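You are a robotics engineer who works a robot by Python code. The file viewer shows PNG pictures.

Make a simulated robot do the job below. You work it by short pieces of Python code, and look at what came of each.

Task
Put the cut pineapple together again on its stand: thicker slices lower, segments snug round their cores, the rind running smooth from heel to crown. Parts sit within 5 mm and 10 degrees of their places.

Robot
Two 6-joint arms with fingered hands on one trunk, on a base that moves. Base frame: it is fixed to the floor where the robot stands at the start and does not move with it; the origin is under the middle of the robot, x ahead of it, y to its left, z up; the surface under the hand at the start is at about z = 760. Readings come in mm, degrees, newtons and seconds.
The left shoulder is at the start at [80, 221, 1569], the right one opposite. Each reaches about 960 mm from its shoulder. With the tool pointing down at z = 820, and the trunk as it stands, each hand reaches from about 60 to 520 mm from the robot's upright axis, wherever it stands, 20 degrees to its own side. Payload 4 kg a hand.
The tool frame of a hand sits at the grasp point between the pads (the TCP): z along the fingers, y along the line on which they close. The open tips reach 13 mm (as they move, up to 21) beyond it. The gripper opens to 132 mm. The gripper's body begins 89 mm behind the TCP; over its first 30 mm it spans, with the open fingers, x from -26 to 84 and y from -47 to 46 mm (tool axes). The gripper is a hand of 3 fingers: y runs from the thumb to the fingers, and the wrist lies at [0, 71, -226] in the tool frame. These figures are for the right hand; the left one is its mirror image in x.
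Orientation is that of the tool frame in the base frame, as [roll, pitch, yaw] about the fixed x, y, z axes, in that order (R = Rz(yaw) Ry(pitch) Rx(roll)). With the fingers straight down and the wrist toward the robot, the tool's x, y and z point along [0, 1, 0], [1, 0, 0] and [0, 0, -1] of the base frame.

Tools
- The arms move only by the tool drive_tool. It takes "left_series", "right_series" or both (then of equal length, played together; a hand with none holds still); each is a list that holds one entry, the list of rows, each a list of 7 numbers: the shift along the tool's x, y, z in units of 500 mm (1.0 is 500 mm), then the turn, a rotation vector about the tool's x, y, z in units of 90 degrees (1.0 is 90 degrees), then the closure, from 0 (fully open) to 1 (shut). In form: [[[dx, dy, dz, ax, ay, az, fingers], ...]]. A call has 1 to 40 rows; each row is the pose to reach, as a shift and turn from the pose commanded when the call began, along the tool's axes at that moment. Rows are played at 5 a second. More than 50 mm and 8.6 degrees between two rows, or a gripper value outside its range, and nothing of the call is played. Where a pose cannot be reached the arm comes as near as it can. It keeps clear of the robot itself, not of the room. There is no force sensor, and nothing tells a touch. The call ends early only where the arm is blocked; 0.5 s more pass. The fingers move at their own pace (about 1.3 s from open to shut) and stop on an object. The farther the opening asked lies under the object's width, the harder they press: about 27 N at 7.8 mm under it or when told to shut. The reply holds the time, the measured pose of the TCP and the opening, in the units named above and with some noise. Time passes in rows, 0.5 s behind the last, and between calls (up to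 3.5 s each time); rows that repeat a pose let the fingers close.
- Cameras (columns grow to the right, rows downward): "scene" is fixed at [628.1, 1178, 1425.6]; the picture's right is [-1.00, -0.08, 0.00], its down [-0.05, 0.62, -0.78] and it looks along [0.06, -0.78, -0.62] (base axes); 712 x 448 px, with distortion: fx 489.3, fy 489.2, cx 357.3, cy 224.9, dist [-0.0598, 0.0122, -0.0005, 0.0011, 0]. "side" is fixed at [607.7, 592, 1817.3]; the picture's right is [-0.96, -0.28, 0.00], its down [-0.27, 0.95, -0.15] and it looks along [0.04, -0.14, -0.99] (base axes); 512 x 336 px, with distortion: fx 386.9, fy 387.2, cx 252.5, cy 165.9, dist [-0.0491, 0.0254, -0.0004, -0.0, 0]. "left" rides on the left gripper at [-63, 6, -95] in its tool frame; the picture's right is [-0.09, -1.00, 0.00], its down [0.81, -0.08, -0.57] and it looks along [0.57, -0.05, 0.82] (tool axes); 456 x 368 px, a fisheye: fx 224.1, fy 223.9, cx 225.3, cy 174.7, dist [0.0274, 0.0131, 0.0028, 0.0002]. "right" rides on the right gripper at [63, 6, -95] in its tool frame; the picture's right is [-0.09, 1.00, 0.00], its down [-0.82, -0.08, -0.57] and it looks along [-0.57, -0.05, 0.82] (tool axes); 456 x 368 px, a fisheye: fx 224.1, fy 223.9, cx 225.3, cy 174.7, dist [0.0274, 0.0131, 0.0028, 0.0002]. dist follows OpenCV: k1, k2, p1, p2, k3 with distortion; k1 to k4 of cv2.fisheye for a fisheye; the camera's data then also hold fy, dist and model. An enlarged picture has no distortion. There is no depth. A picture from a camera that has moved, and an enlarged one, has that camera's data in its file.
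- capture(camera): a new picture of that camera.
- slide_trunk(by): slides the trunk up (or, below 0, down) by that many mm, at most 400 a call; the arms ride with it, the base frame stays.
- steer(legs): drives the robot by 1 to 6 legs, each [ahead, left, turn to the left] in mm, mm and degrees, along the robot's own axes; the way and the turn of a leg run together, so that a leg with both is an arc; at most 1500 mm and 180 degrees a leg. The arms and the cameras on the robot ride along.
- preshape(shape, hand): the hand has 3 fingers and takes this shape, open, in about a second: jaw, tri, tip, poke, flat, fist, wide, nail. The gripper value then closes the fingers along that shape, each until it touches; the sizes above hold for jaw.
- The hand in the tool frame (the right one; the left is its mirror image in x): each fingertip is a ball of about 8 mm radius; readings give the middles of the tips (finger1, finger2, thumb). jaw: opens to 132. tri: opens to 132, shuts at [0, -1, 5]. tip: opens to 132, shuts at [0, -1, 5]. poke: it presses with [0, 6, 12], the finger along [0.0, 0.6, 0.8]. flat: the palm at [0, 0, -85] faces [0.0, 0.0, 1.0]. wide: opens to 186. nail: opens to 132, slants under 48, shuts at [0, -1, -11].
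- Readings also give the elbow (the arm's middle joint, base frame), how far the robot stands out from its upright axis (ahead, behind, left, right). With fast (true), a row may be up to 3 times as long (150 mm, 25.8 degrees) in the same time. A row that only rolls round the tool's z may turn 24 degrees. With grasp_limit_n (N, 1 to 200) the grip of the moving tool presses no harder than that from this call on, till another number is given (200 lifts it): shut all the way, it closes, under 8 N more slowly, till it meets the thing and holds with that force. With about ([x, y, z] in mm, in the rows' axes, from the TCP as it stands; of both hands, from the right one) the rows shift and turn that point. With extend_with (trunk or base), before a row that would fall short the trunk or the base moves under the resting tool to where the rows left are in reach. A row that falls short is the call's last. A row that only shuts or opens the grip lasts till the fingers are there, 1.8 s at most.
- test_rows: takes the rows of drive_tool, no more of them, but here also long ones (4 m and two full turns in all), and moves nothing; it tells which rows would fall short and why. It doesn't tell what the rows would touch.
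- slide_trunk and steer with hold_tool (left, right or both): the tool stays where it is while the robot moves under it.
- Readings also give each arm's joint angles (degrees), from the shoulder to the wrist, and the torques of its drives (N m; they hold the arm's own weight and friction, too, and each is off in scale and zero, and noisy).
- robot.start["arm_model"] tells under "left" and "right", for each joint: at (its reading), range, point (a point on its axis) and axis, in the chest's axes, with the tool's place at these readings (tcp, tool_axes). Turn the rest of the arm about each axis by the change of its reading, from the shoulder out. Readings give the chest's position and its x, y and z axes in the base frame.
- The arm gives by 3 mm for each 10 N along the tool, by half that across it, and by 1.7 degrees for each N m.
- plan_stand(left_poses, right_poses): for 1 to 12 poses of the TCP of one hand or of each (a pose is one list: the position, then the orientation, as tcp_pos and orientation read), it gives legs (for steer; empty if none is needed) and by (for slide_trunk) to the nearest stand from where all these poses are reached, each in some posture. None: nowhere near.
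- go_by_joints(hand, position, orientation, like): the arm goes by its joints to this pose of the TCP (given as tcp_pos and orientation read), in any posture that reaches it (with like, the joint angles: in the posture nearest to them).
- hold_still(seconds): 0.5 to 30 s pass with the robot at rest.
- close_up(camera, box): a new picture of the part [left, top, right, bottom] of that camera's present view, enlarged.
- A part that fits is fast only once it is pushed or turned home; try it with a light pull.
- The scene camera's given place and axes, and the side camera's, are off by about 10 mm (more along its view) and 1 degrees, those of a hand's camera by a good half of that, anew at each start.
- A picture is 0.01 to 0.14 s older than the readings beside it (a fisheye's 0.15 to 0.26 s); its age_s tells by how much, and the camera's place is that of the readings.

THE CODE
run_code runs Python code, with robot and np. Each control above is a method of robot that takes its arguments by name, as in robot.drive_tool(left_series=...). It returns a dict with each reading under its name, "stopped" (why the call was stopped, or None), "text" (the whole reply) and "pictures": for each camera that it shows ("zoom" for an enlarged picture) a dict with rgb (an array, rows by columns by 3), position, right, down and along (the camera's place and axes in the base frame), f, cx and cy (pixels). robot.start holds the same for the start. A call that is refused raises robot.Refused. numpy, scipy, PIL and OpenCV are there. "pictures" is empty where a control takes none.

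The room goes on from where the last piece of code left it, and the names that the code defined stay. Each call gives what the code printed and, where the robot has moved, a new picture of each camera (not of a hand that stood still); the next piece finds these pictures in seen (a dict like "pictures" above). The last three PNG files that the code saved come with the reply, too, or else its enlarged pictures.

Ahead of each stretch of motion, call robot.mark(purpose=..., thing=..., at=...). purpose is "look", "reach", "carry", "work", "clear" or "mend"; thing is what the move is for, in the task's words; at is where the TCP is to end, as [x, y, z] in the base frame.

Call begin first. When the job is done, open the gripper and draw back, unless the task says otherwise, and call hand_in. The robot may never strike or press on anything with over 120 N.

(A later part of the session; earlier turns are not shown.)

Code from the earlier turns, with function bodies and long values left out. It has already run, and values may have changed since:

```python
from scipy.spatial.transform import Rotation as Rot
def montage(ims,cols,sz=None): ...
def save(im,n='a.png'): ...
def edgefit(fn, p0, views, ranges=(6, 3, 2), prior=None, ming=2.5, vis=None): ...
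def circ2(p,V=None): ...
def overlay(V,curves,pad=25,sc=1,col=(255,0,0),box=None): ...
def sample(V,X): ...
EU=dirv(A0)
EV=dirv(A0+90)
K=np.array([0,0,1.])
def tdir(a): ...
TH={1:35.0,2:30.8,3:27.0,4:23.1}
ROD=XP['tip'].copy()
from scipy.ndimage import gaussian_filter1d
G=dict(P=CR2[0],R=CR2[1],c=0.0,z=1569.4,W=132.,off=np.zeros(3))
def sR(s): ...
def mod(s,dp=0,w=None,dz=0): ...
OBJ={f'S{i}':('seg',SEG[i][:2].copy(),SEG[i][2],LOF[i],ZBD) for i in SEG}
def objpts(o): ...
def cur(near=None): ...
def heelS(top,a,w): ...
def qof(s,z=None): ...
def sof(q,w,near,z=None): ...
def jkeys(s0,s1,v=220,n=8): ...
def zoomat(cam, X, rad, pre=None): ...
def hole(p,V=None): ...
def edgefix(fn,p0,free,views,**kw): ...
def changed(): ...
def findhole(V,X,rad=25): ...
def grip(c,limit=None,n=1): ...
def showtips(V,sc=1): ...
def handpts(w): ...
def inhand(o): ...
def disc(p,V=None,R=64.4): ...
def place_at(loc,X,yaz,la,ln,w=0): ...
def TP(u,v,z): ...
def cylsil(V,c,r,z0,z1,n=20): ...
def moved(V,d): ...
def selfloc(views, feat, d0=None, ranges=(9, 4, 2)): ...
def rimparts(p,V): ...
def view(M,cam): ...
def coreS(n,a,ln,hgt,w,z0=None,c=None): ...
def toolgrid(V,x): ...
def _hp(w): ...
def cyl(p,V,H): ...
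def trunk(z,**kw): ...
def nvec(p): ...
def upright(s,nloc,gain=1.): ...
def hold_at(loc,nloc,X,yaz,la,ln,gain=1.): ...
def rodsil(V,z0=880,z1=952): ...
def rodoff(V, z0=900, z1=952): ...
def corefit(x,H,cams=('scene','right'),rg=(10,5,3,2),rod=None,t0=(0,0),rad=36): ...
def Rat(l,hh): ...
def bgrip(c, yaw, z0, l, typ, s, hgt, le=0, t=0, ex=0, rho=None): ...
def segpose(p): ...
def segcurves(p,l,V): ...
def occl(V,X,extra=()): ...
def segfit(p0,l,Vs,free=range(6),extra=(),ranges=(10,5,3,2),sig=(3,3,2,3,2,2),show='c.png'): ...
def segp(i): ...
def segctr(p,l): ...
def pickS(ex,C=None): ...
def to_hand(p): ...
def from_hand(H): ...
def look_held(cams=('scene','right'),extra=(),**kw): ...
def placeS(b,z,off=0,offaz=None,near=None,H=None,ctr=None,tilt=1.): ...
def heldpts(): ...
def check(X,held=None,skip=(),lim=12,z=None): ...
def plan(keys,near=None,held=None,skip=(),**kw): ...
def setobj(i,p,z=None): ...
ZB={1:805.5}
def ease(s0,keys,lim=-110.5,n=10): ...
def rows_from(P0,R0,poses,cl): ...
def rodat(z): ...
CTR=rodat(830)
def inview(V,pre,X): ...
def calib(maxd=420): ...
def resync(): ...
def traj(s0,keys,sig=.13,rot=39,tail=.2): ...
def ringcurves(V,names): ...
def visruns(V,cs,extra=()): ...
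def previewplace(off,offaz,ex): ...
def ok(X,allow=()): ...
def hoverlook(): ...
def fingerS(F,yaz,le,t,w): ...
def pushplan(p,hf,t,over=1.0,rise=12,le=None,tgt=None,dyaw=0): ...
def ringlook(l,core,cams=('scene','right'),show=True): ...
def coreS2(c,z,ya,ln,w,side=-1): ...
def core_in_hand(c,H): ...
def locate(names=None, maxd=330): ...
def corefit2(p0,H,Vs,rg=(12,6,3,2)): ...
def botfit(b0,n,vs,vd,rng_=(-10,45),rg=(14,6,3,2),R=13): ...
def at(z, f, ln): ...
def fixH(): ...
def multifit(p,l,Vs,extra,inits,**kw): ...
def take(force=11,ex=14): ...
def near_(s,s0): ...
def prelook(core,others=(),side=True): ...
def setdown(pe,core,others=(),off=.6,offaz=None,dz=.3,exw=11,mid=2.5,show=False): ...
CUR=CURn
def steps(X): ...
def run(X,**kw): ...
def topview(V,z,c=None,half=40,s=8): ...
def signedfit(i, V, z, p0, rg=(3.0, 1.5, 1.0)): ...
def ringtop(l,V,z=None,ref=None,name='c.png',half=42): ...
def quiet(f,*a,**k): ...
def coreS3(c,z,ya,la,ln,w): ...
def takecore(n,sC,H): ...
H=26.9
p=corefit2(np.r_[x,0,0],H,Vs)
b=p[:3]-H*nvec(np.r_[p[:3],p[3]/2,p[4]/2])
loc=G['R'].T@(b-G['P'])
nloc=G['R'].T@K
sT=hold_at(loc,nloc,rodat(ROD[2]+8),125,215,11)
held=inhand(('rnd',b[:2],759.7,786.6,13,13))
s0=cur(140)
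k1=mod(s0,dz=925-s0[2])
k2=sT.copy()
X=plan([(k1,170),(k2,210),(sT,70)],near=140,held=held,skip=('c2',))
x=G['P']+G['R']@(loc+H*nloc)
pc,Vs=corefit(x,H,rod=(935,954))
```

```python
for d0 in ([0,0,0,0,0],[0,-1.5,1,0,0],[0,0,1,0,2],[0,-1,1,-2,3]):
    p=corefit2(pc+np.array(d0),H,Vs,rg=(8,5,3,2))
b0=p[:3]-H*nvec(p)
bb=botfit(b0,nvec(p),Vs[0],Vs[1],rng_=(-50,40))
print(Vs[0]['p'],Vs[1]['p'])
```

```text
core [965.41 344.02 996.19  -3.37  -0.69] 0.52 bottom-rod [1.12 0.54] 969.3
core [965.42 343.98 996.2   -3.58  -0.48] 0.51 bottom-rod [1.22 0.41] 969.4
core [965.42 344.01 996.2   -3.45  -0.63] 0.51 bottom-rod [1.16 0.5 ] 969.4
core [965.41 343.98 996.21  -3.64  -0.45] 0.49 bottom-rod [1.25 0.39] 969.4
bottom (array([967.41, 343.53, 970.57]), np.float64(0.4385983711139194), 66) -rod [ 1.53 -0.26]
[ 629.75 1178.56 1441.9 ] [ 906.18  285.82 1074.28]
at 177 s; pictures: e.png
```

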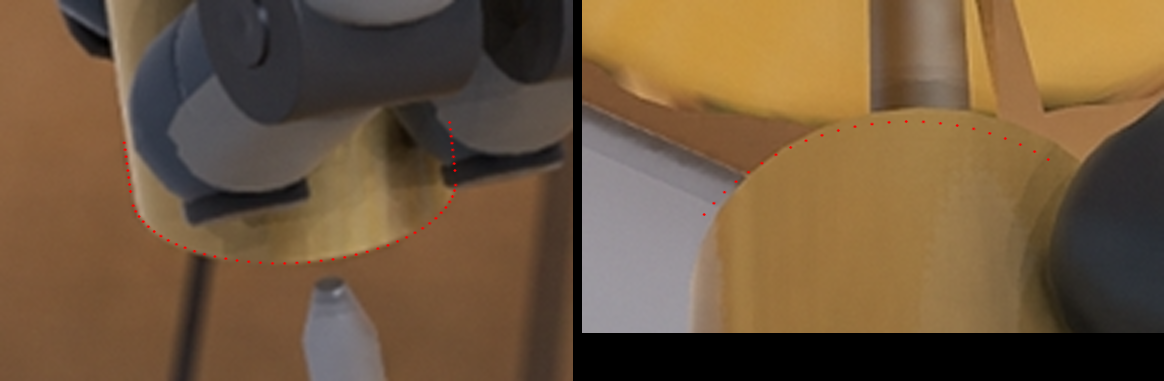

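```python
for d0 in ([0,-1.5,0],[-.5,-2,-1],[0,-2.5,-2],[0,-1,-1]):
    bb2=botfit(bb+np.array(d0),nvec(p),Vs[0],Vs[1],rng_=(-50,40),rg=(16,8,4,2))
t=edgefix(circ2,np.r_[p[:3],12.8,4.1],[0,1,2,4],[Vs[1]],ranges=(8,4,2));print(t)
t=edgefix(circ2,np.r_[p[:3],13,4.1],[0,1,2,4],[Vs[1]],ranges=(8,4,2));print(t)
```

```text
bottom (array([967.81, 342.59, 970.02]), np.float64(0.4377858757517138), 69) -rod [ 1.93 -1.21]
bottom (array([967.83, 342.56, 970.01]), np.float64(0.42696081712885464), 69) -rod [ 1.95 -1.23]
bottom (array([967.82, 342.57, 970.02]), np.float64(0.4268899767229369), 69) -rod [ 1.94 -1.22]
bottom (array([967.83, 342.55, 970.01]), np.float64(0.4380526241517982), 69) -rod [ 1.96 -1.24]
(array([962.64, 341.41, 999.75,  12.8 ,   4.03]), np.float64(0.75), 69)
(array([963.59, 342.34, 998.5 ,  13.  ,   4.1 ]), np.float64(0.69), 69)
at 177 s; pictures: e.png
```

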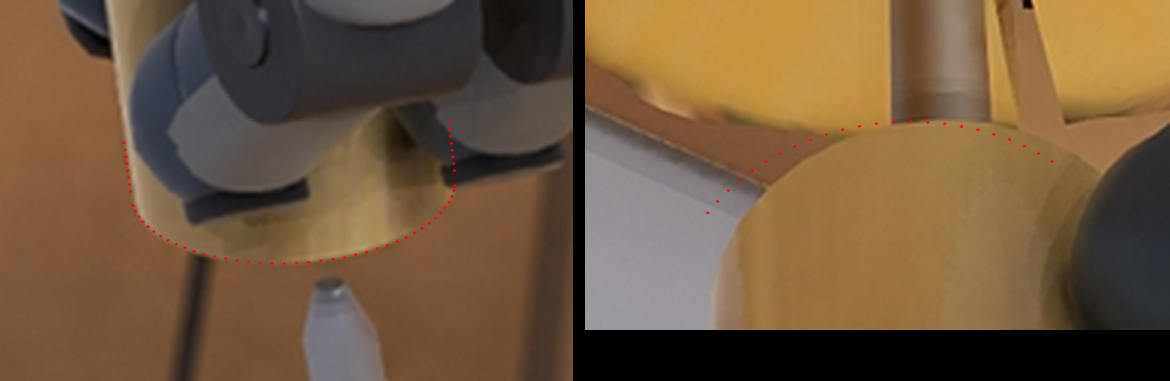

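```python
b=rodat(969.6)+np.array([1.15,.55,0]);n=nvec([0,0,0,-3.2,-.9])
loc=G['R'].T@(b-G['P']);nloc=G['R'].T@n
ks=[(hold_at(loc,nloc,rodat(z),125,215,11),v) for z,v in((ROD[2]+4,12),(ROD[2]-8,30),(ROD[2]-30,55),(ZB[3]+8,85),(ZB[3]+.3,30))]
print(np.round(ks[0][0],1),CUR)
held=((objpts(('rnd',np.zeros(2),0,H,13,13)))@Rot.align_vectors([n],[K])[0].as_matrix().T+b-G['P'])@G['R']
robot.mark(purpose='carry',thing='core of the third slice',at=ks[-1][0][:3].tolist())
X=plan(ks,near=125,held=held,skip=('c2',),tail=0)
if ok(X): r=run(X)
```

```text
[966.3 340.9 985.5 124.8  -5.7  -6.1   0. ] {'i': 6, 'l': 2, 'typ': 'B1', 's': -1, 'hgt': 19, 'le': 6, 't': -7, 'b': 100, 'name': 'third segment of the second slice'}
rows 13
 near: {'rod*': (4.5, 'held', 0.38), 'rod': (8.6, 'f2tip', 0.47), 'S4*': (0.3, 'held', 0.98), 'S6*': (0.9, 'held', 0.98), 'S8*': (0.6, 'held', 0.98), 'c1*': (0.3, 'held', 0.98), 'S4': (6.7, 'f1tip', 0.98), 'S6': (6.7, 'f1tip', 0.98), 'S8': (7.2, 'thtip', 0.98), 'c1': (8.7, 'f1tip', 0.98)}
 q [  69.   11.   75.  -33.  -78. -116.  548.] [  69.   13.   93.  -30.  -65. -108.  615.] unreach 0
stopped None t 179.8 cam-cmd [ 0.7  -2.75  0.78] [ 0.03  0.05 -0.01] read-cmd [1.   2.24 0.14] w 17.0 trunk 1519.2
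  tips [[12.3, 16.1, 5.1], [-12.2, 14.2, 4.4], [0.2, -16.8, 4.3]] q [69.3, 13.9, 0.0, 74.9, -32.3, -65.3, -108.6]
at 180 s; pictures: scene, right, side
```

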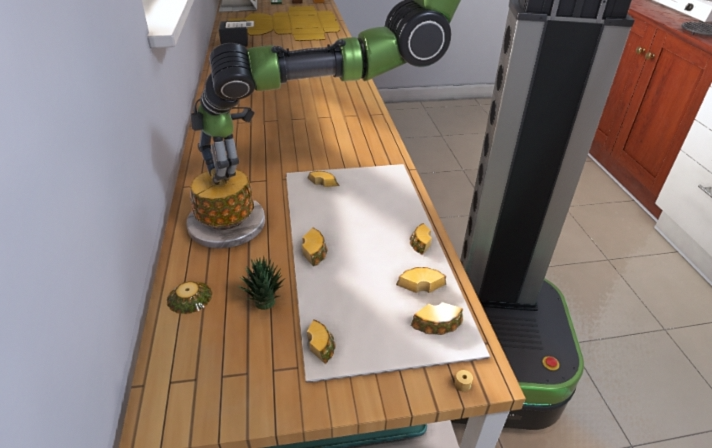

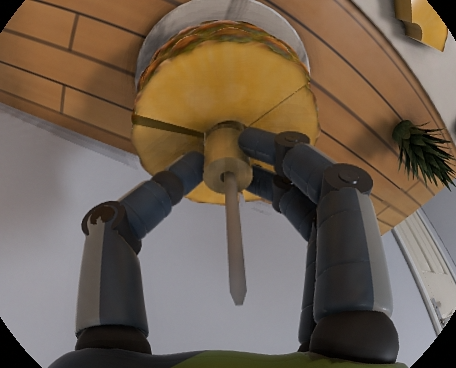

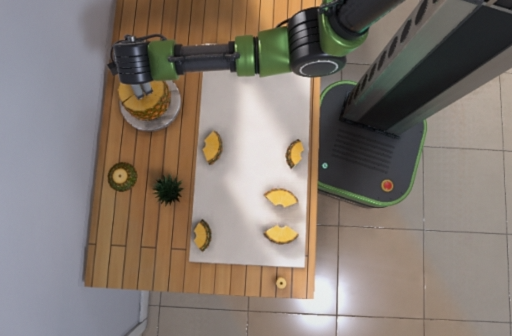

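```python
OBJ['c2']=('rnd',CTR[:2].copy(),ZB[3],ZB[4],13,13)
def evalseg(C,z=1520,off=.5,offaz=None,exw=11,ex=14):
    global CUR
    C0=CUR;CUR=C;hold0=G['hold'];G['hold']=0
    try:
        sP=pickS(0);c,R=segpose(segp(C['i']));Hh=(sR(sP).T@(c-sP[:3]),sR(sP).T@R)
        print('pick',np.round(sP,1));check([pickS(ex),sP],skip=(f"S{C['i']}",),z=z)
        sQ=placeS(C['b'],ZB[C['l']]+.3,off,offaz,H=Hh);print('place',np.round(sQ,1))
        hp=objpts(('seg',np.zeros(2),0,C['l'],0))@Hh[1].T+Hh[0]
        check([mod(sQ,w=sP[6]-5),mod(sQ,w=sP[6]+exw)],held=None,skip=(f"S{C['i']}",),z=z)
    finally: CUR=C0;G['hold']=hold0
for le in (0,6):
    evalseg(dict(i=12,l=3,typ='B1',s=1,hgt=16.5,le=le,t=9,b=340))
```

```text
pick [506.5 597.2 786.7  58.7  -4.7  -7.7  49. ]
 near: {'table': (2.0, 'thtip', 0.0)}
 q [   6.   12.   61.    5. -103.   10.  658.] [   6.   12.   61.    5. -103.   10.  658.] unreach 0
place [998.9 346.8 892.6 -51.5  -5.6   7.    0. ]
 near: {'S6': (2.5, 'thtip', 0.5), 'S8': (4.3, 'thtip', 0.0), 'c1': (7.8, 'thtip', 0.0), 'c2': (2.2, 'thtip', 0.0)}
 q [ 76.  37.  39.  23. -96.  49. 702.] [ 76.  37.  39.  23. -96.  49. 702.] unreach 0
pick [506.  597.3 786.7  58.7  -9.8  -4.6  49. ]
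 near: {'table': (2.0, 'thtip', 0.0)}
 q [   3.   13.   59.    2. -103.   15.  662.] [   3.   13.   59.    2. -103.   15.  662.] unreach 0
place [999.2 347.2 892.6 -51.5  -0.9  10.8   0. ]
 near: {'S6': (2.5, 'thtip', 0.5), 'S8': (4.4, 'thtip', 0.0), 'c1': (7.6, 'thtip', 0.0), 'c2': (1.9, 'thtip', 0.0), 'rod': (12.0, 'thtip', 0.0), 'wall': (9.5, 'wrist', 0.0)}
 q [ 75.  46.  22.  20. -92.  50. 718.] [ 75.  46.  22.  20. -92.  50. 718.] unreach 0
at 180 s; pictures: none, as the robot has not moved
```

```python
CUR=dict(i=12,l=3,typ='B1',s=1,hgt=17,le=1,t=9,b=340,name='first segment of the third slice')
robot.mark(purpose='clear',thing='core of the third slice',at=(G['P']+45*tdir(215)+35*K).tolist())
r=grip(1-44/186);G['hold']=0;G['heldname']=None
s0=cur(125);sH=mod(pickS(26),dz=48)
k1=mod(s0,dp=10*tdir(215),dz=18);k2=mod(s0,dp=50*tdir(210),dz=40,w=52);k2[3]-=4
X=plan([(k1,70),(k2,130),(mod(sH,dz=25,dp=60*tdir(-45)),240),(sH,140)],near=125)
robot.mark(purpose='reach',thing=CUR['name'],at=pickS(0)[:3].tolist())
if ok(X): r=run(X);p1=hoverlook()
```

```text
stopped None t 181.0 cam-cmd [ 0.62 -2.95  0.6 ] [ 0.04  0.04 -0.02] read-cmd [1.   2.04 0.04] w 43.9 trunk 1519.2
  tips [[12.6, 29.7, 5.4], [-12.2, 28.8, 4.9], [-0.1, -31.0, 4.3]] q [69.3, 13.8, 0.0, 74.9, -32.3, -65.3, -108.6]
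rows 19
 near: {'S4': (8.4, 'f1tip', 0.0), 'S6': (7.1, 'f1tip', 0.0), 'S8': (7.0, 'thtip', 0.0), 'c2': (7.2, 'f2tip', 0.1)}
 q [   5.   -2.   73.  -36. -119. -111.  536.] [ 70.  13.  96.   5. -65.  12. 622.] unreach 0
NOT RUN right hand would fall short: row 12, 13, 14, 15, 16, 17, 18 (row 12: joint 5 at its end (1 is at the shoulder); short by 34.0 mm and 5.0 degrees; another posture of the arm reaches the last pose; with extend_with the robot looks for a place from which the rows are in reach)
at 181 s; pictures: scene, right, side
```

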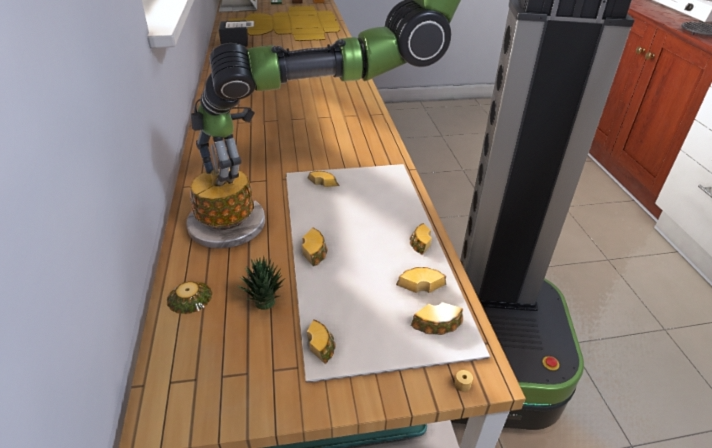

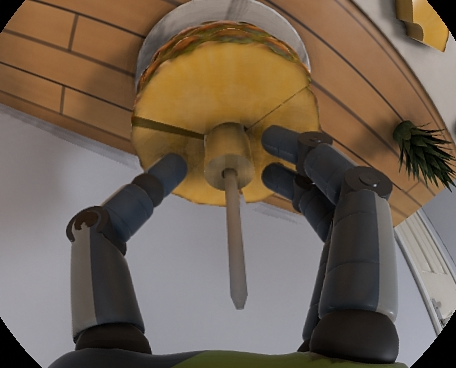

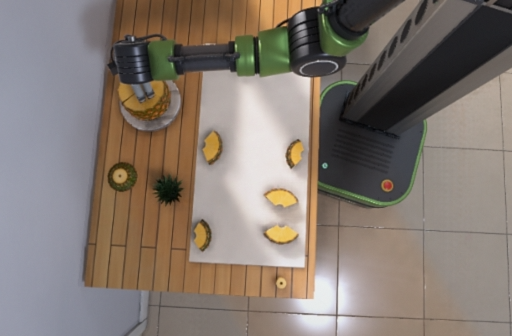

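```python
sH=mod(pickS(26),dz=42)
X=plan([(k1,70),(k2,130)]+ease(k2,[(mod(sH,dz=18,dp=50*tdir(-45)),240),(sH,140)]),near=125)
if ok(X): r=run(X);p1=hoverlook()
```

```text
extra lean 8.5 end 1.5
rows 19
 near: {'S4': (8.4, 'f1tip', 0.0), 'S6': (7.1, 'f1tip', 0.0), 'S8': (7.0, 'thtip', 0.0), 'c2': (7.2, 'f2tip', 0.1)}
 q [   5.   -4.   73.  -36. -111. -111.  538.] [ 70.  13.  96.   5. -65.  11. 621.] unreach 0
stopped None t 185.6 cam-cmd [-1.42  0.26 -0.45] [-0.04  0.12 -0.15] read-cmd [ 0.94 -0.4  -0.31] w 73.3 trunk 1519.8
  tips [[12.3, 44.5, 5.1], [-11.8, 43.9, 5.3], [-0.2, -46.6, 4.0]] q [6.2, 7.5, 0.0, 74.1, 4.8, -110.7, 10.9]
seg [518.88 566.97 765.7  102.42   0.     0.  ] d [-1.41 -0.22  0.   -0.87  0.    0.  ] err 0.27 40
seg [521.26 567.49 765.7  103.32   0.     0.  ] d [0.97 0.3  0.   0.02 0.   0.  ] err 0.22 75
at 186 s; pictures: scene, right, side, c.png
```

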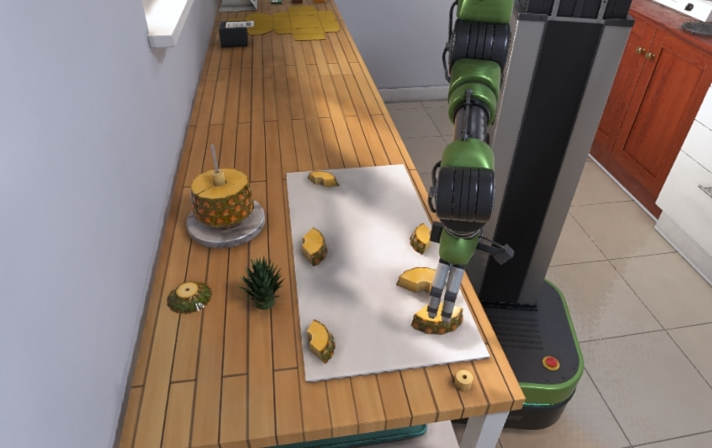

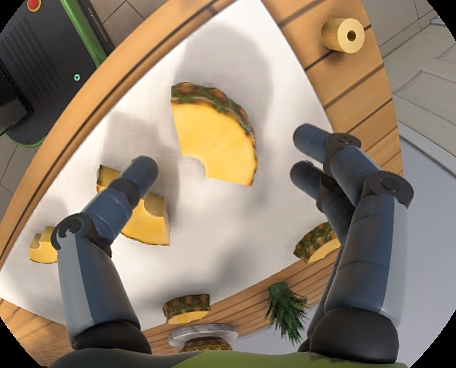

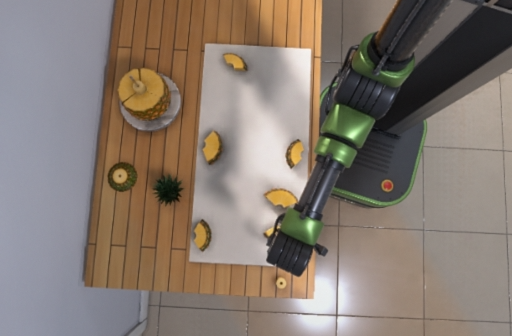

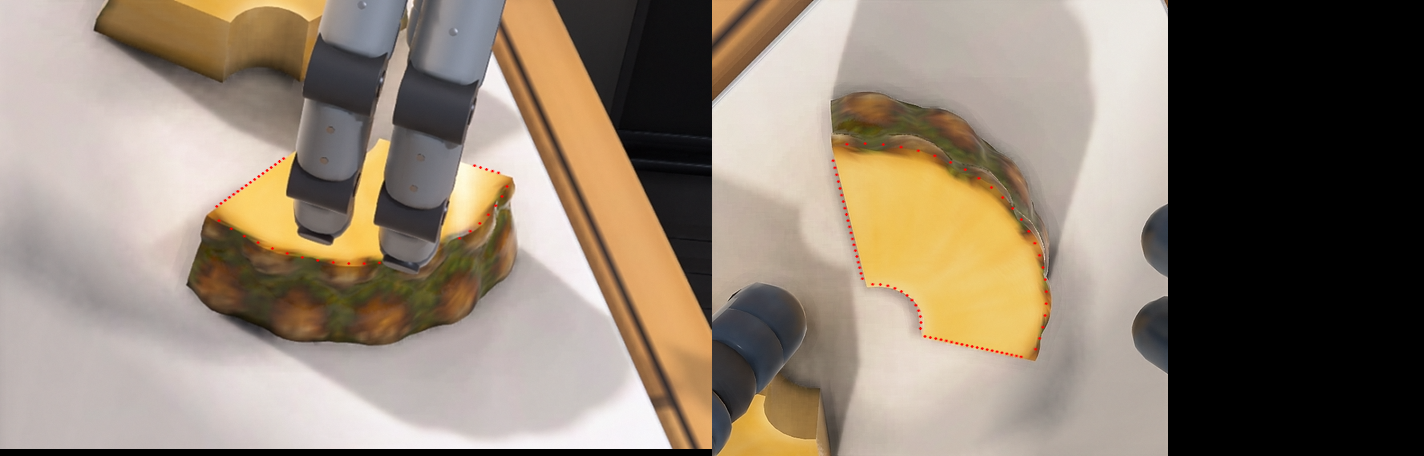

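```python
setobj(12,(segp(12)+p1)/2)
print(take(11,14))
```

```text
rows 5
 near: {'S12': (2.2, 'f2tip', 0.96), 'table': (2.5, 'thtip', 0.96)}
 q [   5.    8.   61.    5. -110.   11.  622.] [   6.   12.   73.    5. -103.   11.  658.] unreach 0
stopped None t 187.1 cam-cmd [-0.49  0.04 -1.04] [ 0.28 -0.08 -0.08] read-cmd [ 1.46  0.35 -0.41] w 62.7 trunk 1519.8
  tips [[11.8, 39.6, 4.2], [-12.2, 38.5, 4.8], [-0.3, -40.4, 3.6]] q [6.1, 10.9, 0.0, 62.2, 4.4, -103.4, 10.4]
stopped None t 188.8 cam-cmd [-0.49  0.04 -1.15] [ 0.29 -0.09 -0.1 ] read-cmd [ 1.56  0.35 -0.51] w 45.1 trunk 1519.8
  tips [[11.8, 25.4, 5.5], [-11.9, 32.7, 4.9], [-0.2, -31.9, 4.0]] q [6.1, 10.9, 0.0, 62.2, 4.4, -103.4, 10.4]
expected width 48.75098154671529
seg [519.53 566.25 765.7  102.89   0.     0.  ] d [-1.24 -1.09  0.   -0.42  0.    0.  ] err 0.23 75
True
at 189 s; pictures: scene, right, side, c.png
```

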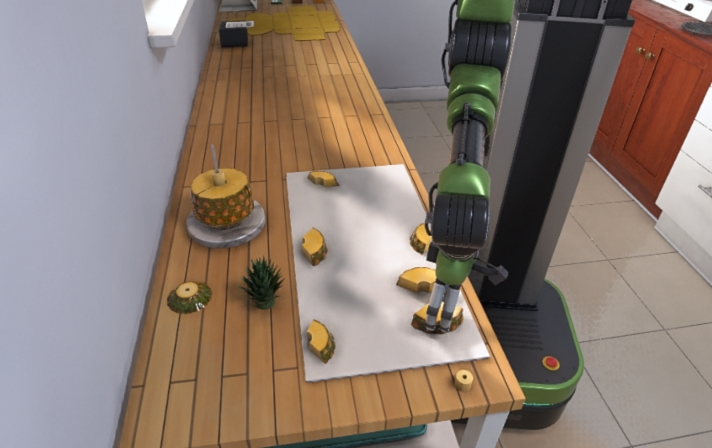

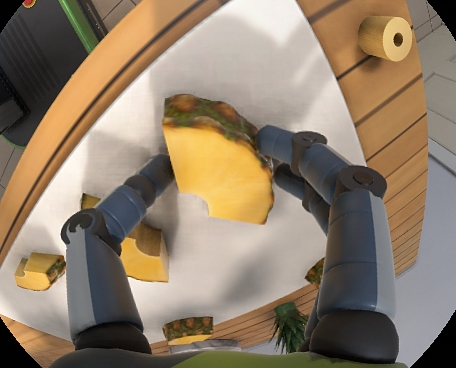

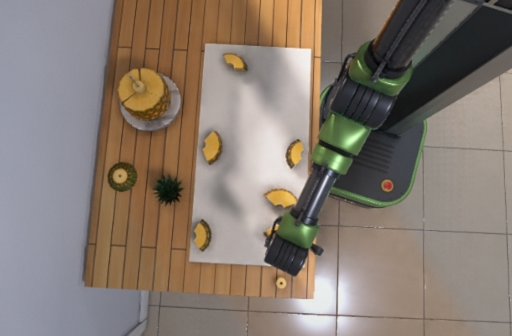

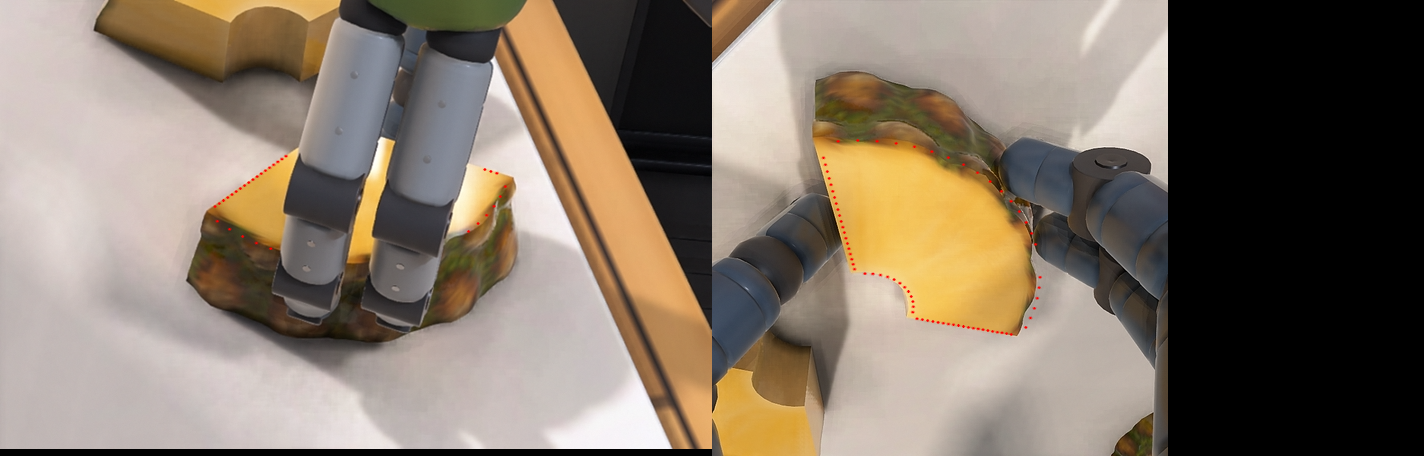

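```python
def carry340(l):
    s0=cur();sE=placeS(340,ZB[l]+7,13,near=-50);sW=placeS(340,ZB[l]+16,62,-72,near=-50)
    k1=mod(s0,dz=42)
    k2=sW.copy();k2[:3]=TP(905,25,sW[2]+4);k2[3]=sW[3]+22
    k3=placeS(340,ZB[l]+10,28,-40,near=-50)
    return s0,k1,k2,sW,k3,sE
s0,k1,k2,sW,k3,sE=carry340(3);print(np.round([s0,k2,sW,k3,sE],1))
X=plan([(k1,110)]+ease(k1,[(k2,230)])+[(sW,170),(k3,100),(sE,60)],near=s0[3],held=heldpts(),skip=('S12',))
robot.mark(purpose='carry',thing=CUR['name'],at=placeS(340,ZB[3],0)[:3].tolist())
if ok(X): r=run(X);pa,pb=prelook('c2')
```

```text
[[ 506.8  597.3  787.2   58.7   -5.5   -7.2    0. ]
 [ 875.8  229.5  912.8  -29.2   -4.9    7.6    0. ]
 [1030.8  293.1  908.8  -51.2   -4.9    7.6    0. ]
 [1023.7  333.6  902.8  -51.2   -4.9    7.6    0. ]
 [1011.7  344.7  899.8  -51.2   -4.9    7.6    0. ]]
 extra lean 18.0 end 17.5
rows 26
 near: {'table': (4.0, 'thtip', 0.0), 'table*': (0.1, 'held', 0.0), 'rod': (-1.8, 'thlink', 0.79), 'wall': (5.7, 'wrist', 0.83), 'c2': (7.1, 'thtip', 0.89), 'S8*': (7.0, 'held', 0.99), 'S8': (10.9, 'thtip', 0.99), 'c2*': (11.3, 'held', 0.99)}
 q [   6.  -12.   26.    5. -111.   11.  507.] [ 84.  45. 103.  22. -93.  48. 716.] unreach 0
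NOT RUN {'rod': (-1.8, 'thlink', 0.79)}
at 189 s; pictures: none, as the robot has not moved
```

```python
def carry340(l,ya2=-22):
    s0=cur();sE=placeS(340,ZB[l]+7,13,near=-50);sW=placeS(340,ZB[l]+14,60,-66,near=-50)
    k1=mod(s0,dz=42)
    k2=sW.copy();k2[:3]=TP(880,40,sW[2]);k2[3]=sW[3]+38
    k2b=sW.copy();k2b[:3]=TP(1005,5,sW[2]);k2b[3]=sW[3]+10
    k3=placeS(340,ZB[l]+10,28,-40,near=-50)
    return s0,[(k1,110)]+ease(k1,[(k2,230),(k2b,220),(sW,170)])+[(k3,100),(sE,60)]
s0,ks=carry340(3)
X=plan(ks,near=s0[3],held=heldpts(),skip=('S12',))
print(np.c_[X[:,:3]@EU,X[:,:3]@EV,X[:,2:6]].round(0))
```

```text
extra lean 19.5 end 2.0
rows 27
 near: {'table': (4.0, 'thtip', 0.0), 'table*': (0.1, 'held', 0.0), 'rod': (0.8, 'thlink', 0.79), 'wall': (6.5, 'wrist', 0.84), 'S8*': (7.0, 'held', 0.99), 'c2': (7.1, 'thtip', 0.9), 'S8': (10.9, 'thtip', 0.99), 'c2*': (11.3, 'held', 0.99)}
 q [   6.  -13.   27.   -2. -111.    7.  503.] [ 85.  45. 104.  22. -93.  48. 715.] unreach 0
[[ 629.  467.  790.   59.   -6.   -7.]
 [ 629.  467.  803.   59.   -6.   -7.]
 [ 632.  461.  821.   58.   -6.   -8.]
 [ 646.  438.  833.   54.   -7.  -10.]
 [ 667.  402.  841.   48.   -9.  -11.]
 [ 690.  364.  848.   41.  -11.  -11.]
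 [ 712.  325.  855.   35.  -13.  -10.]
 [ 735.  287.  862.   28.  -15.   -9.]
 [ 757.  249.  869.   22.  -18.   -7.]
 [ 780.  210.  876.   15.  -20.   -4.]
 [ 803.  172.  883.    9.  -22.   -1.]
 [ 825.  133.  890.    2.  -23.    2.]
 [ 848.   95.  897.   -4.  -24.    5.]
 [ 872.   59.  903.  -11.  -24.    8.]
 [ 900.   37.  906.  -18.  -23.   10.]
 [ 933.   25.  907.  -25.  -21.   10.]
 [ 964.   17.  907.  -32.  -18.   10.]
 [ 990.   10.  907.  -38.  -13.    9.]
 [1014.   14.  907.  -42.   -7.    8.]
 [1039.   30.  907.  -46.   -5.    8.]
 [1063.   49.  907.  -49.   -6.    8.]
 [1073.   69.  905.  -51.   -6.    8.]
 [1072.   87.  903.  -51.   -5.    8.]
 [1068.   99.  901.  -51.   -5.    8.]
 [1064.  105.  900.  -51.   -5.    8.]
 [1063.  106.  900.  -51.   -5.    8.]
 [1063.  106.  900.  -51.   -5.    8.]]
at 189 s; pictures: none, as the robot has not moved
```

```python
def carry340L(l):
    s0=cur();k1=mod(s0,dz=42);z=ZB[l]
    a=placeS(48,z+18,85,125,near=20);b_=placeS(25,z+13,42,75,near=0);c_=placeS(0,z+9,22,25,near=-30);sE=placeS(340,z+7,13,near=-50)
    return s0,[(k1,110)]+ease(k1,[(a,230),(b_,150),(c_,90),(sE,50)])
s0,ks=carry340L(3)
X=plan(ks,near=s0[3],held=heldpts(),skip=('S12',))
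print(np.c_[X[:,:3]@EU,X[:,:3]@EV,X[:,2:6]].round(0))
```

```text
extra lean 13.0 end 0.0
rows 25
 near: {'table': (4.0, 'thtip', 0.0), 'table*': (0.1, 'held', 0.0), 'S6*': (8.5, 'held', 0.81), 'S8*': (7.0, 'held', 0.99), 'wall': (8.7, 'wrist', 0.78), 'S6': (11.8, 'thtip', 0.83), 'S8': (10.9, 'thtip', 0.99), 'c2*': (10.9, 'held', 0.88), 'c2': (7.4, 'thtip', 0.99)}
 q [   6.    1.   29.   -3. -111.   -3.  569.] [ 76.  43.  88.  22. -95.  48. 713.] unreach 0
[[ 629.  467.  790.   59.   -6.   -7.]
 [ 629.  467.  803.   59.   -6.   -7.]
 [ 635.  463.  821.   58.   -6.   -8.]
 [ 657.  447.  835.   55.   -7.  -10.]
 [ 692.  423.  844.   51.   -9.  -11.]
 [ 728.  397.  852.   47.  -11.  -12.]
 [ 764.  371.  860.   43.  -13.  -12.]
 [ 801.  346.  868.   39.  -15.  -11.]
 [ 837.  320.  877.   34.  -17.  -10.]
 [ 873.  295.  885.   30.  -19.   -9.]
 [ 910.  269.  893.   26.  -20.   -8.]
 [ 946.  244.  901.   22.  -21.   -6.]
 [ 979.  221.  908.   17.  -20.   -5.]
 [1005.  205.  909.   11.  -18.   -3.]
 [1024.  194.  908.    5.  -14.   -1.]
 [1041.  184.  907.   -1.  -10.    1.]
 [1055.  172.  905.   -9.   -9.    2.]
 [1062.  158.  904.  -16.  -10.    3.]
 [1067.  145.  903.  -24.  -10.    4.]
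 [1069.  132.  902.  -32.   -9.    5.]
 [1068.  122.  901.  -39.   -8.    6.]
 [1065.  113.  900.  -46.   -6.    7.]
 [1064.  108.  900.  -50.   -5.    8.]
 [1063.  106.  900.  -51.   -5.    8.]
 [1063.  106.  900.  -51.   -5.    8.]]
at 189 s; pictures: none, as the robot has not moved
```

```python
if ok(X): r=run(X);pa,pb=prelook('c2')
```

```text
stopped None t 194.9 cam-cmd [ 2.82  0.52 -0.88] [-0.02 -0.2  -0.08] read-cmd [-0.16 -0.17  0.09] w 43.2 trunk 1522.3
  tips [[12.5, 22.4, 4.9], [-11.9, 31.7, 5.0], [-0.4, -31.0, 3.3]] q [76.7, 42.2, 0.0, 31.3, 22.6, -94.8, 47.3]
core by scene [-1.11  3.  ] 0.18 37
core by right [ 0.09 -0.58] 0.26 47
expected [978.43 342.7  878.3   -6.9    0.    -0.  ]
hand cam, vs pose at closing
seg [979.06 342.24 878.3   -7.85   0.    -0.  ] d [ 0.87 -1.08  0.   -0.78  0.    0.  ] err 0.21 65
[980.27 341.69 877.39  -7.64  -0.59  -2.75] ['0.24', '115']
[980.3  341.67 877.4   -7.62  -0.63  -2.79] ['0.25', '114']
at 195 s; pictures: scene, right, side, c.png
```

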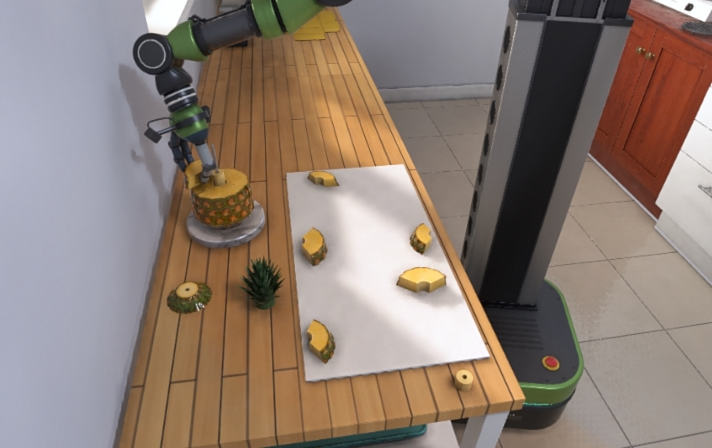

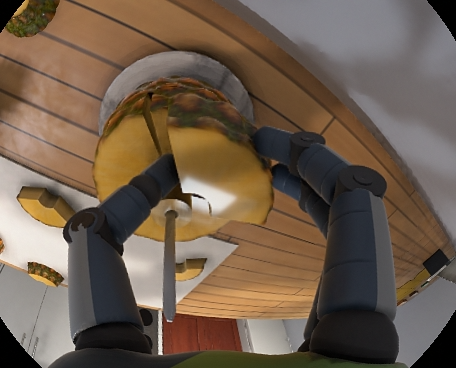

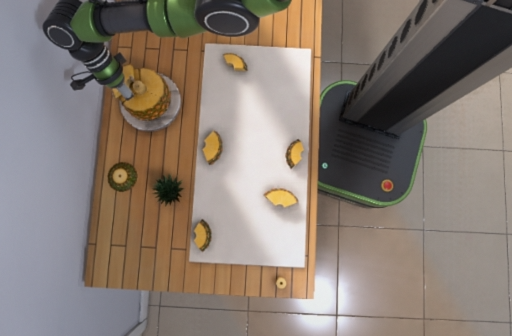

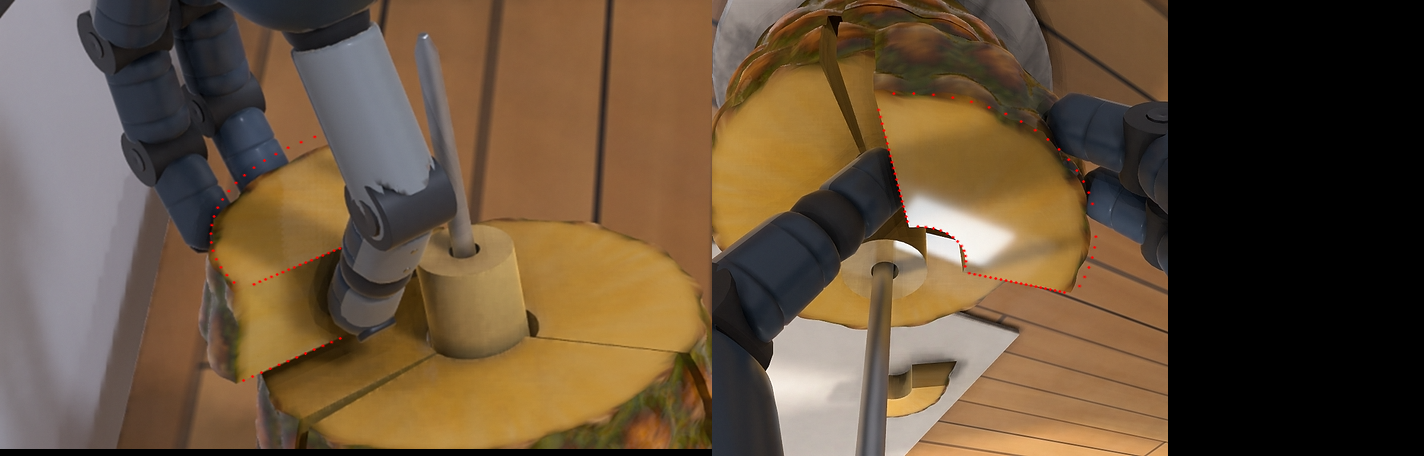

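```python
Vs=[zoomat(c,np.r_[CTR[:2],890],30) for c in('scene','side','right')]
o=edgefix(circ2,np.r_[CTR[:2],898,12.9,4.1],[0,1,2],Vs[:2],ranges=(10,5,2));print(o, o[0][:2]-CTR[:2])
for v in Vs: print(v['cam'],'rod',rodoff(v,905,950))
save(montage([overlay(v,circ2(o[0])+rodsil(v,905,950),box=(0,0,999,999)) for v in Vs],3),'c.png')
```

```text
(array([965.79, 343.53, 895.78,  12.9 ,   4.1 ]), np.float64(0.25), 145) [ 0.26 -0.74]
scene rod (np.float64(-0.10246170770163825), array([ 0.93,  0.37, -0.  ]))
side rod (np.float64(-0.07579282211758329), array([ 0.57,  0.82, -0.  ]))
right rod (np.float64(-0.19729482811862567), array([ 0.58, -0.82,  0.  ]))
at 195 s; pictures: none, as the robot has not moved
```

View /workdir/runs/start0/c.png

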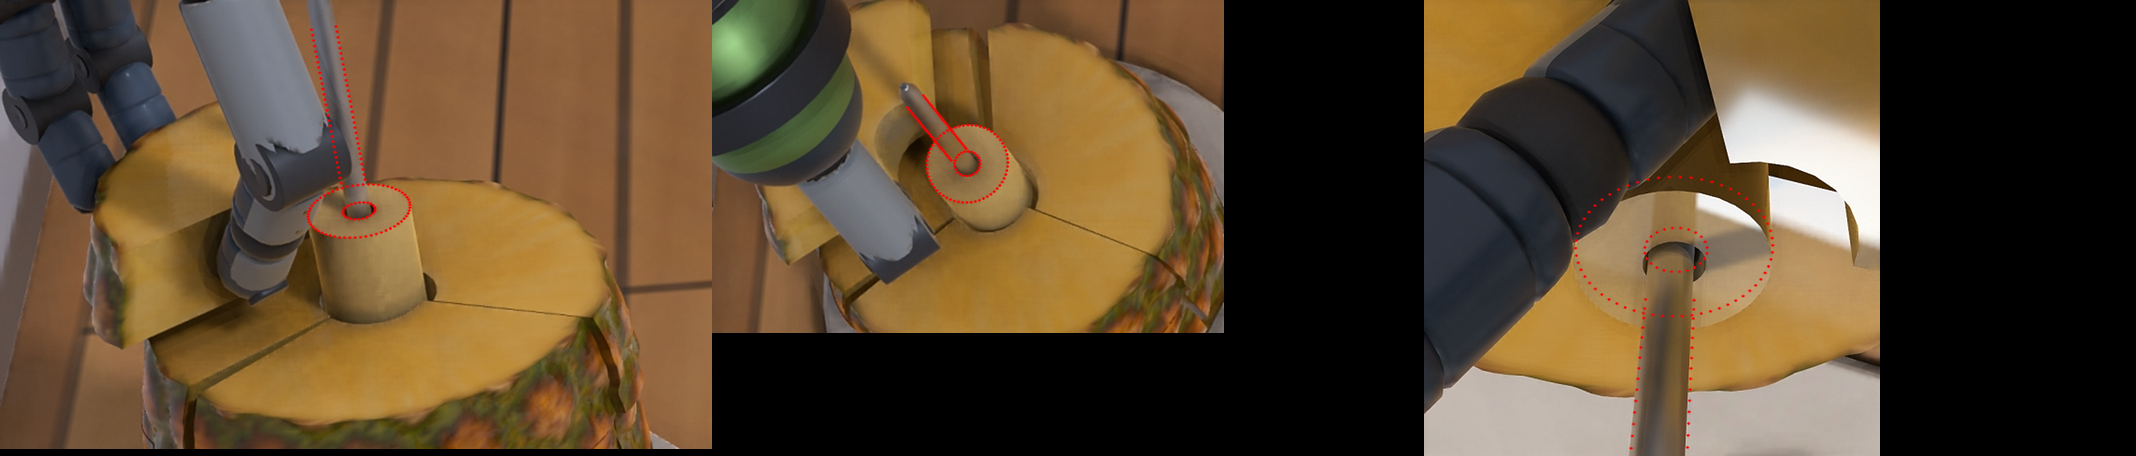

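```python
Vs=[zoomat(c,np.r_[CTR[:2],875],52) for c in('scene','side')]
def seamz(V,z,az,r0=18,r1=52):
    e=tdir(az);nn=tdir(az+90);t=np.linspace(r0,r1,40)[:,None,None];s=np.arange(-5,5,.05)
    I=sample(V,np.r_[CTR[:2],z]+t*e+s[None,:,None]*nn).astype(float).sum(-1).mean(0);I=gaussian_filter1d(I,3)-gaussian_filter1d(I,25);return s[I.argmin()]
for z in (867,869,871,873): print(z,[round(seamz(v,z,160),2) for v in Vs],[round(seamz(v,z,40),2) for v in Vs])
for v in Vs:
    q=np.array([signedfit(i,v,871.3,np.r_[OBJ[f'S{i}'][1],OBJ[f'S{i}'][2]])[0] for i in (4,6)]);print(v['cam'],q-np.r_[CTR[:2],0])
Vt=[zoomat(c,ROD,20) for c in('scene','side')]
save(montage([overlay(v,[ROD[None]+np.array([[0,0,0],[0,0,-5.],[0,0,-10]])],pad=60,sc=3) for v in Vt],2),'a.png')
```

```text
867 [np.float64(4.95), np.float64(2.0)] [np.float64(-3.05), np.float64(1.0)]
869 [np.float64(2.75), np.float64(1.55)] [np.float64(-1.5), np.float64(1.9)]
871 [np.float64(-0.05), np.float64(1.1)] [np.float64(1.2), np.float64(2.8)]
873 [np.float64(-2.8), np.float64(0.65)] [np.float64(3.85), np.float64(2.8)]
scene [[  -2.84    1.26 -126.76]
 [   0.05    1.8   115.94]]
side [[  -2.55   -0.36 -127.02]
 [   0.12    0.07  115.79]]
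at 195 s; pictures: a.png
```

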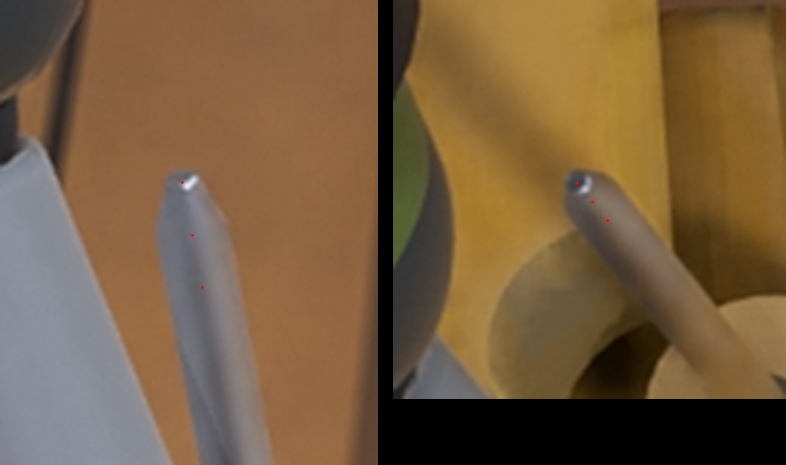

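View /workdir/runs/start0/a.png

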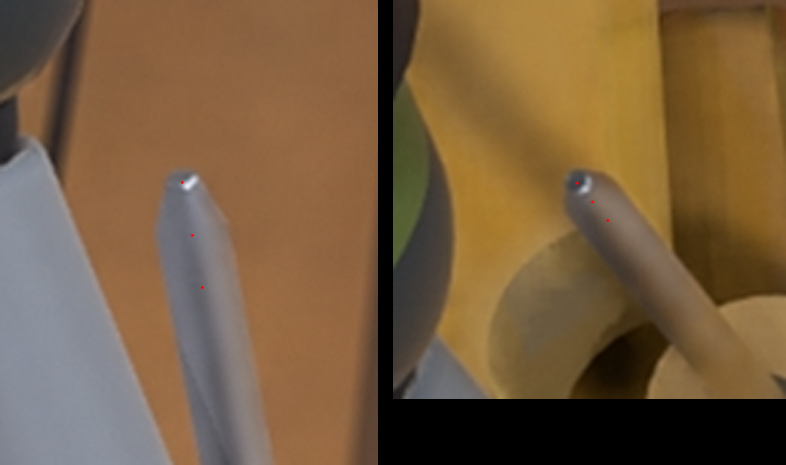

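```python
ZB[3]=870.0;ZB[4]=897.0
OBJ['c2']=('rnd',np.array([965.79,343.53]),869,895.8,13,13)
def prelook2(core,others=(),cams=('scene','side','right'),sig=(3,3,1.5,4,1.5,1.5)):
    i,l=CUR['i'],CUR['l'];p=from_hand(G['H']);setobj(i,p);X_=(2*segctr(p,l)+np.r_[CTR[:2],p[2]+TH[l]])/3
    Vs=[zoomat(c,X_,58) for c in cams];o=OBJ[core];V=Vs[-1];ex=(core,)+tuple(others)
    cv_=visruns(V,circ2(np.r_[o[1],o[3],12.9,4.1])[:1],(f'S{i}',))+visruns(V,rodsil(V,o[3]+8,950),(f'S{i}',))
    q=edgefit(lambda q,V:[c-np.r_[q,0] for c in cv_],[0,0],[V],ranges=(12,6,3,2),ming=1.5);dl=np.r_[q[0],0];print('hand true-cmd',dl,q[1:]);G['dl']=dl
    Vs[-1]=moved(V,np.r_[dl,0,0,0]);G['Vs']=Vs;p=p+np.r_[dl,0,0,0];print('expected',p)
    for v in Vs: print(v['cam'],end=' ');segfit(p,l,[v],free=[0,1,3],extra=ex,show=None,ranges=(10,5,3,2))
    p2=multifit(p,l,Vs,ex,[np.zeros(6),np.array([1,-1,0,0,0,0]),np.array([-1,1,0,0,0,0])],ranges=(7,4,3,2),sig=sig)
    return p,p2
pa,pb=prelook2('c2')
```

```text
hand true-cmd [1.99 1.58 0.  ] (np.float64(0.48364335719795837), 45)
expected [980.42 344.28 878.3   -6.9    0.    -0.  ]
scene seg [978.16 346.42 878.3  -13.38   0.    -0.  ] d [-2.26  2.14  0.   -6.48  0.    0.  ] err 0.57 45
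side seg [979.97 344.05 878.3   -9.04   0.    -0.  ] d [-0.45 -0.23  0.   -2.14  0.    0.  ] err 0.44 58
right seg [981.03 343.85 878.3   -7.9    0.    -0.  ] d [ 0.61 -0.44  0.   -1.    0.    0.  ] err 0.23 65
[980.65 343.51 876.68  -8.5    1.12  -1.61] ['0.44', '171']
[980.64 343.52 876.65  -8.5    1.14  -1.6 ] ['0.44', '170']
[979.21 347.72 877.89  -9.03   3.18  -1.08] ['0.42', '146']
at 195 s; pictures: none, as the robot has not moved
```

View /workdir/runs/start0/c.png

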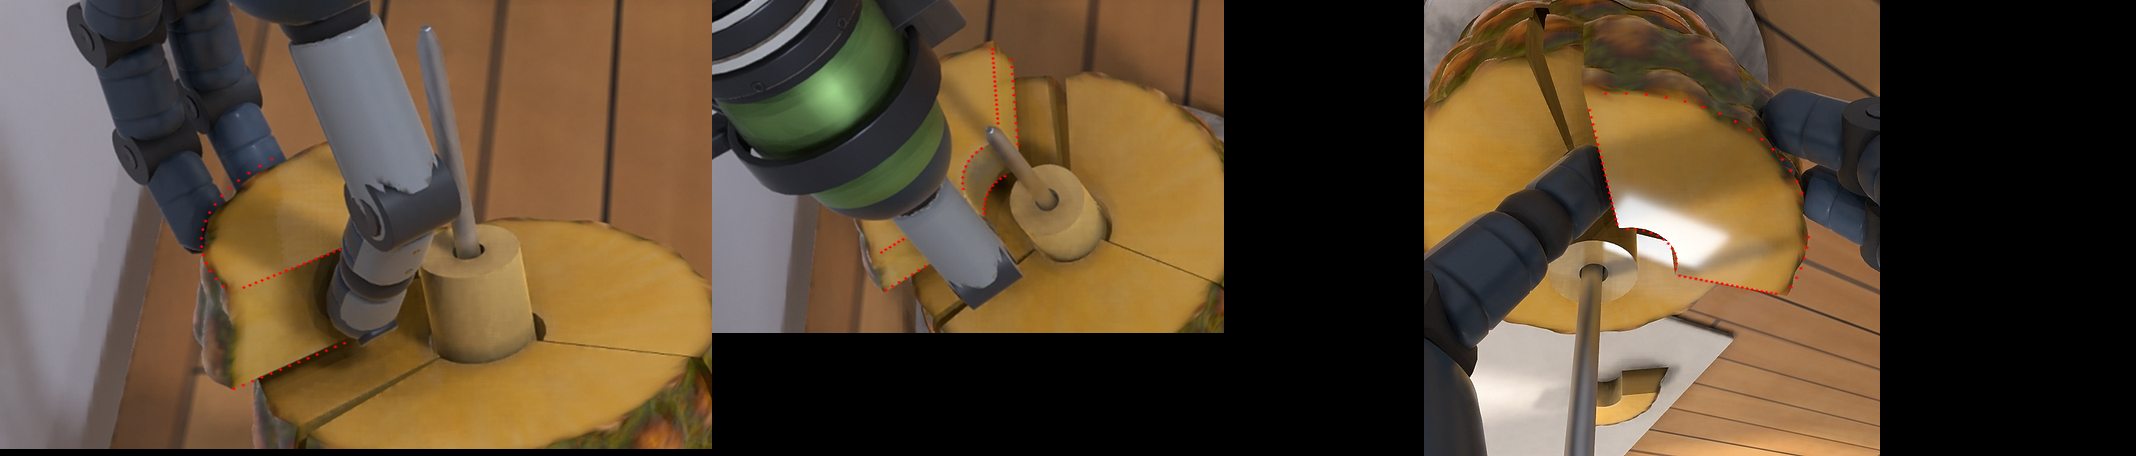

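```python
pe=np.array([980.4,343.8,877.6,-8.2,0,0])
out=setdown(pe,'c2',off=.1,dz=.2)
v=zoomat('side',np.r_[CTR[:2],890],50);print(signedfit(12,v,897,np.r_[CTR[:2],-6.9])[:3]);save(v['img'],'a.png')
```

```text
rows 6
 near: {'S8': (4.7, 'thtip', 0.97), 'S8*': (-1.1, 'held', 0.94), 'c2': (0.2, 'thtip', 0.97), 'c2*': (-0.0, 'held', 0.97), 'S6': (3.5, 'thtip', 0.97), 'c1*': (0.6, 'held', 0.97), 'S6*': (1.9, 'held', 0.97), 'S4*': (3.5, 'held', 0.97), 'c1': (6.0, 'thtip', 0.97), 'rod': (9.7, 'thtip', 0.87), 'rod*': (10.5, 'held', 0.9)}
 q [ 76.  38.  30.  22. -96.  47. 705.] [ 76.  42.  37.  22. -94.  48. 712.] unreach 0
NOT RUN {'S8*': (-1.1, 'held', 0.94)}
(array([970.31, 340.61,  -6.9 ]), np.int64(5), np.float64(0.06))
at 195 s; pictures: a.png
```

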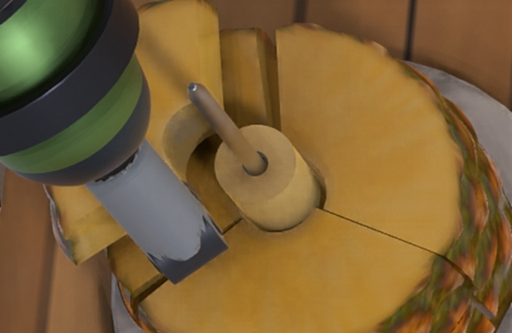

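```python
for i in (4,6,8): o=OBJ[f'S{i}'];OBJ[f'S{i}']=o[:4]+(870-TH[2],)
OBJ['c1']=('rnd',OBJ['c1'][1],839,869.3,13,13);ZB[2]=870-TH[2]
out=setdown(pe,'c2',off=.1,dz=.2)
v=zoomat('side',np.r_[CTR[:2],890],50);print(signedfit(12,v,897,np.r_[CTR[:2],-6.9])[:3]);save(v['img'],'a.png')
```

```text
rows 6
 near: {'S8*': (0.2, 'held', 0.97), 'c2': (0.2, 'thtip', 0.97), 'c2*': (-0.0, 'held', 0.97), 'S8': (5.8, 'thtip', 0.97), 'S6': (4.8, 'thtip', 0.97), 'c1*': (1.1, 'held', 0.94), 'S6*': (1.9, 'held', 0.94), 'S4*': (3.5, 'held', 0.97), 'c1': (7.7, 'thtip', 0.97), 'rod': (9.7, 'thtip', 0.87), 'rod*': (10.5, 'held', 0.9)}
 q [ 76.  38.  30.  22. -96.  47. 705.] [ 76.  42.  37.  22. -94.  48. 712.] unreach 0
stopped None t 196.2 cam-cmd [1.91 1.36 0.81] [-0.12 -0.05 -0.24] read-cmd [0.14 1.77 0.49] w 43.2 trunk 1522.3
  tips [[12.5, 22.4, 4.9], [-11.9, 31.7, 5.0], [-0.4, -31.0, 3.3]] q [76.2, 38.4, 0.0, 37.2, 22.4, -97.2, 47.6]
stopped None t 197.3 cam-cmd [2.27 1.26 0.52] [-0.13 -0.04 -0.25] read-cmd [0.44 1.67 0.09] w 59.4 trunk 1522.3
  tips [[11.9, 36.9, 5.6], [-12.1, 38.2, 5.1], [0.0, -39.5, 4.5]] q [76.3, 38.6, 0.0, 36.7, 22.4, -97.0, 47.5]
seg [964.59 346.11 870.    -7.81   0.    -0.  ] d [-1.04  1.86  0.   -0.91  0.    0.  ] err 0.32 57
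   off [-0.94  1.85] b -20.9
seg [964.72 343.99 870.    -7.68   0.    -0.  ] d [-0.91 -0.26  0.   -0.78  0.    0.  ] err 0.21 67
   off [-0.81 -0.27] b -20.8
core by hand cam [-1.17 -1.76] 0.15
(array([964.93, 345.03,  -8.2 ]), np.int64(13), np.float64(0.07))
at 197 s; pictures: scene, right, side, c.png, a.png
```

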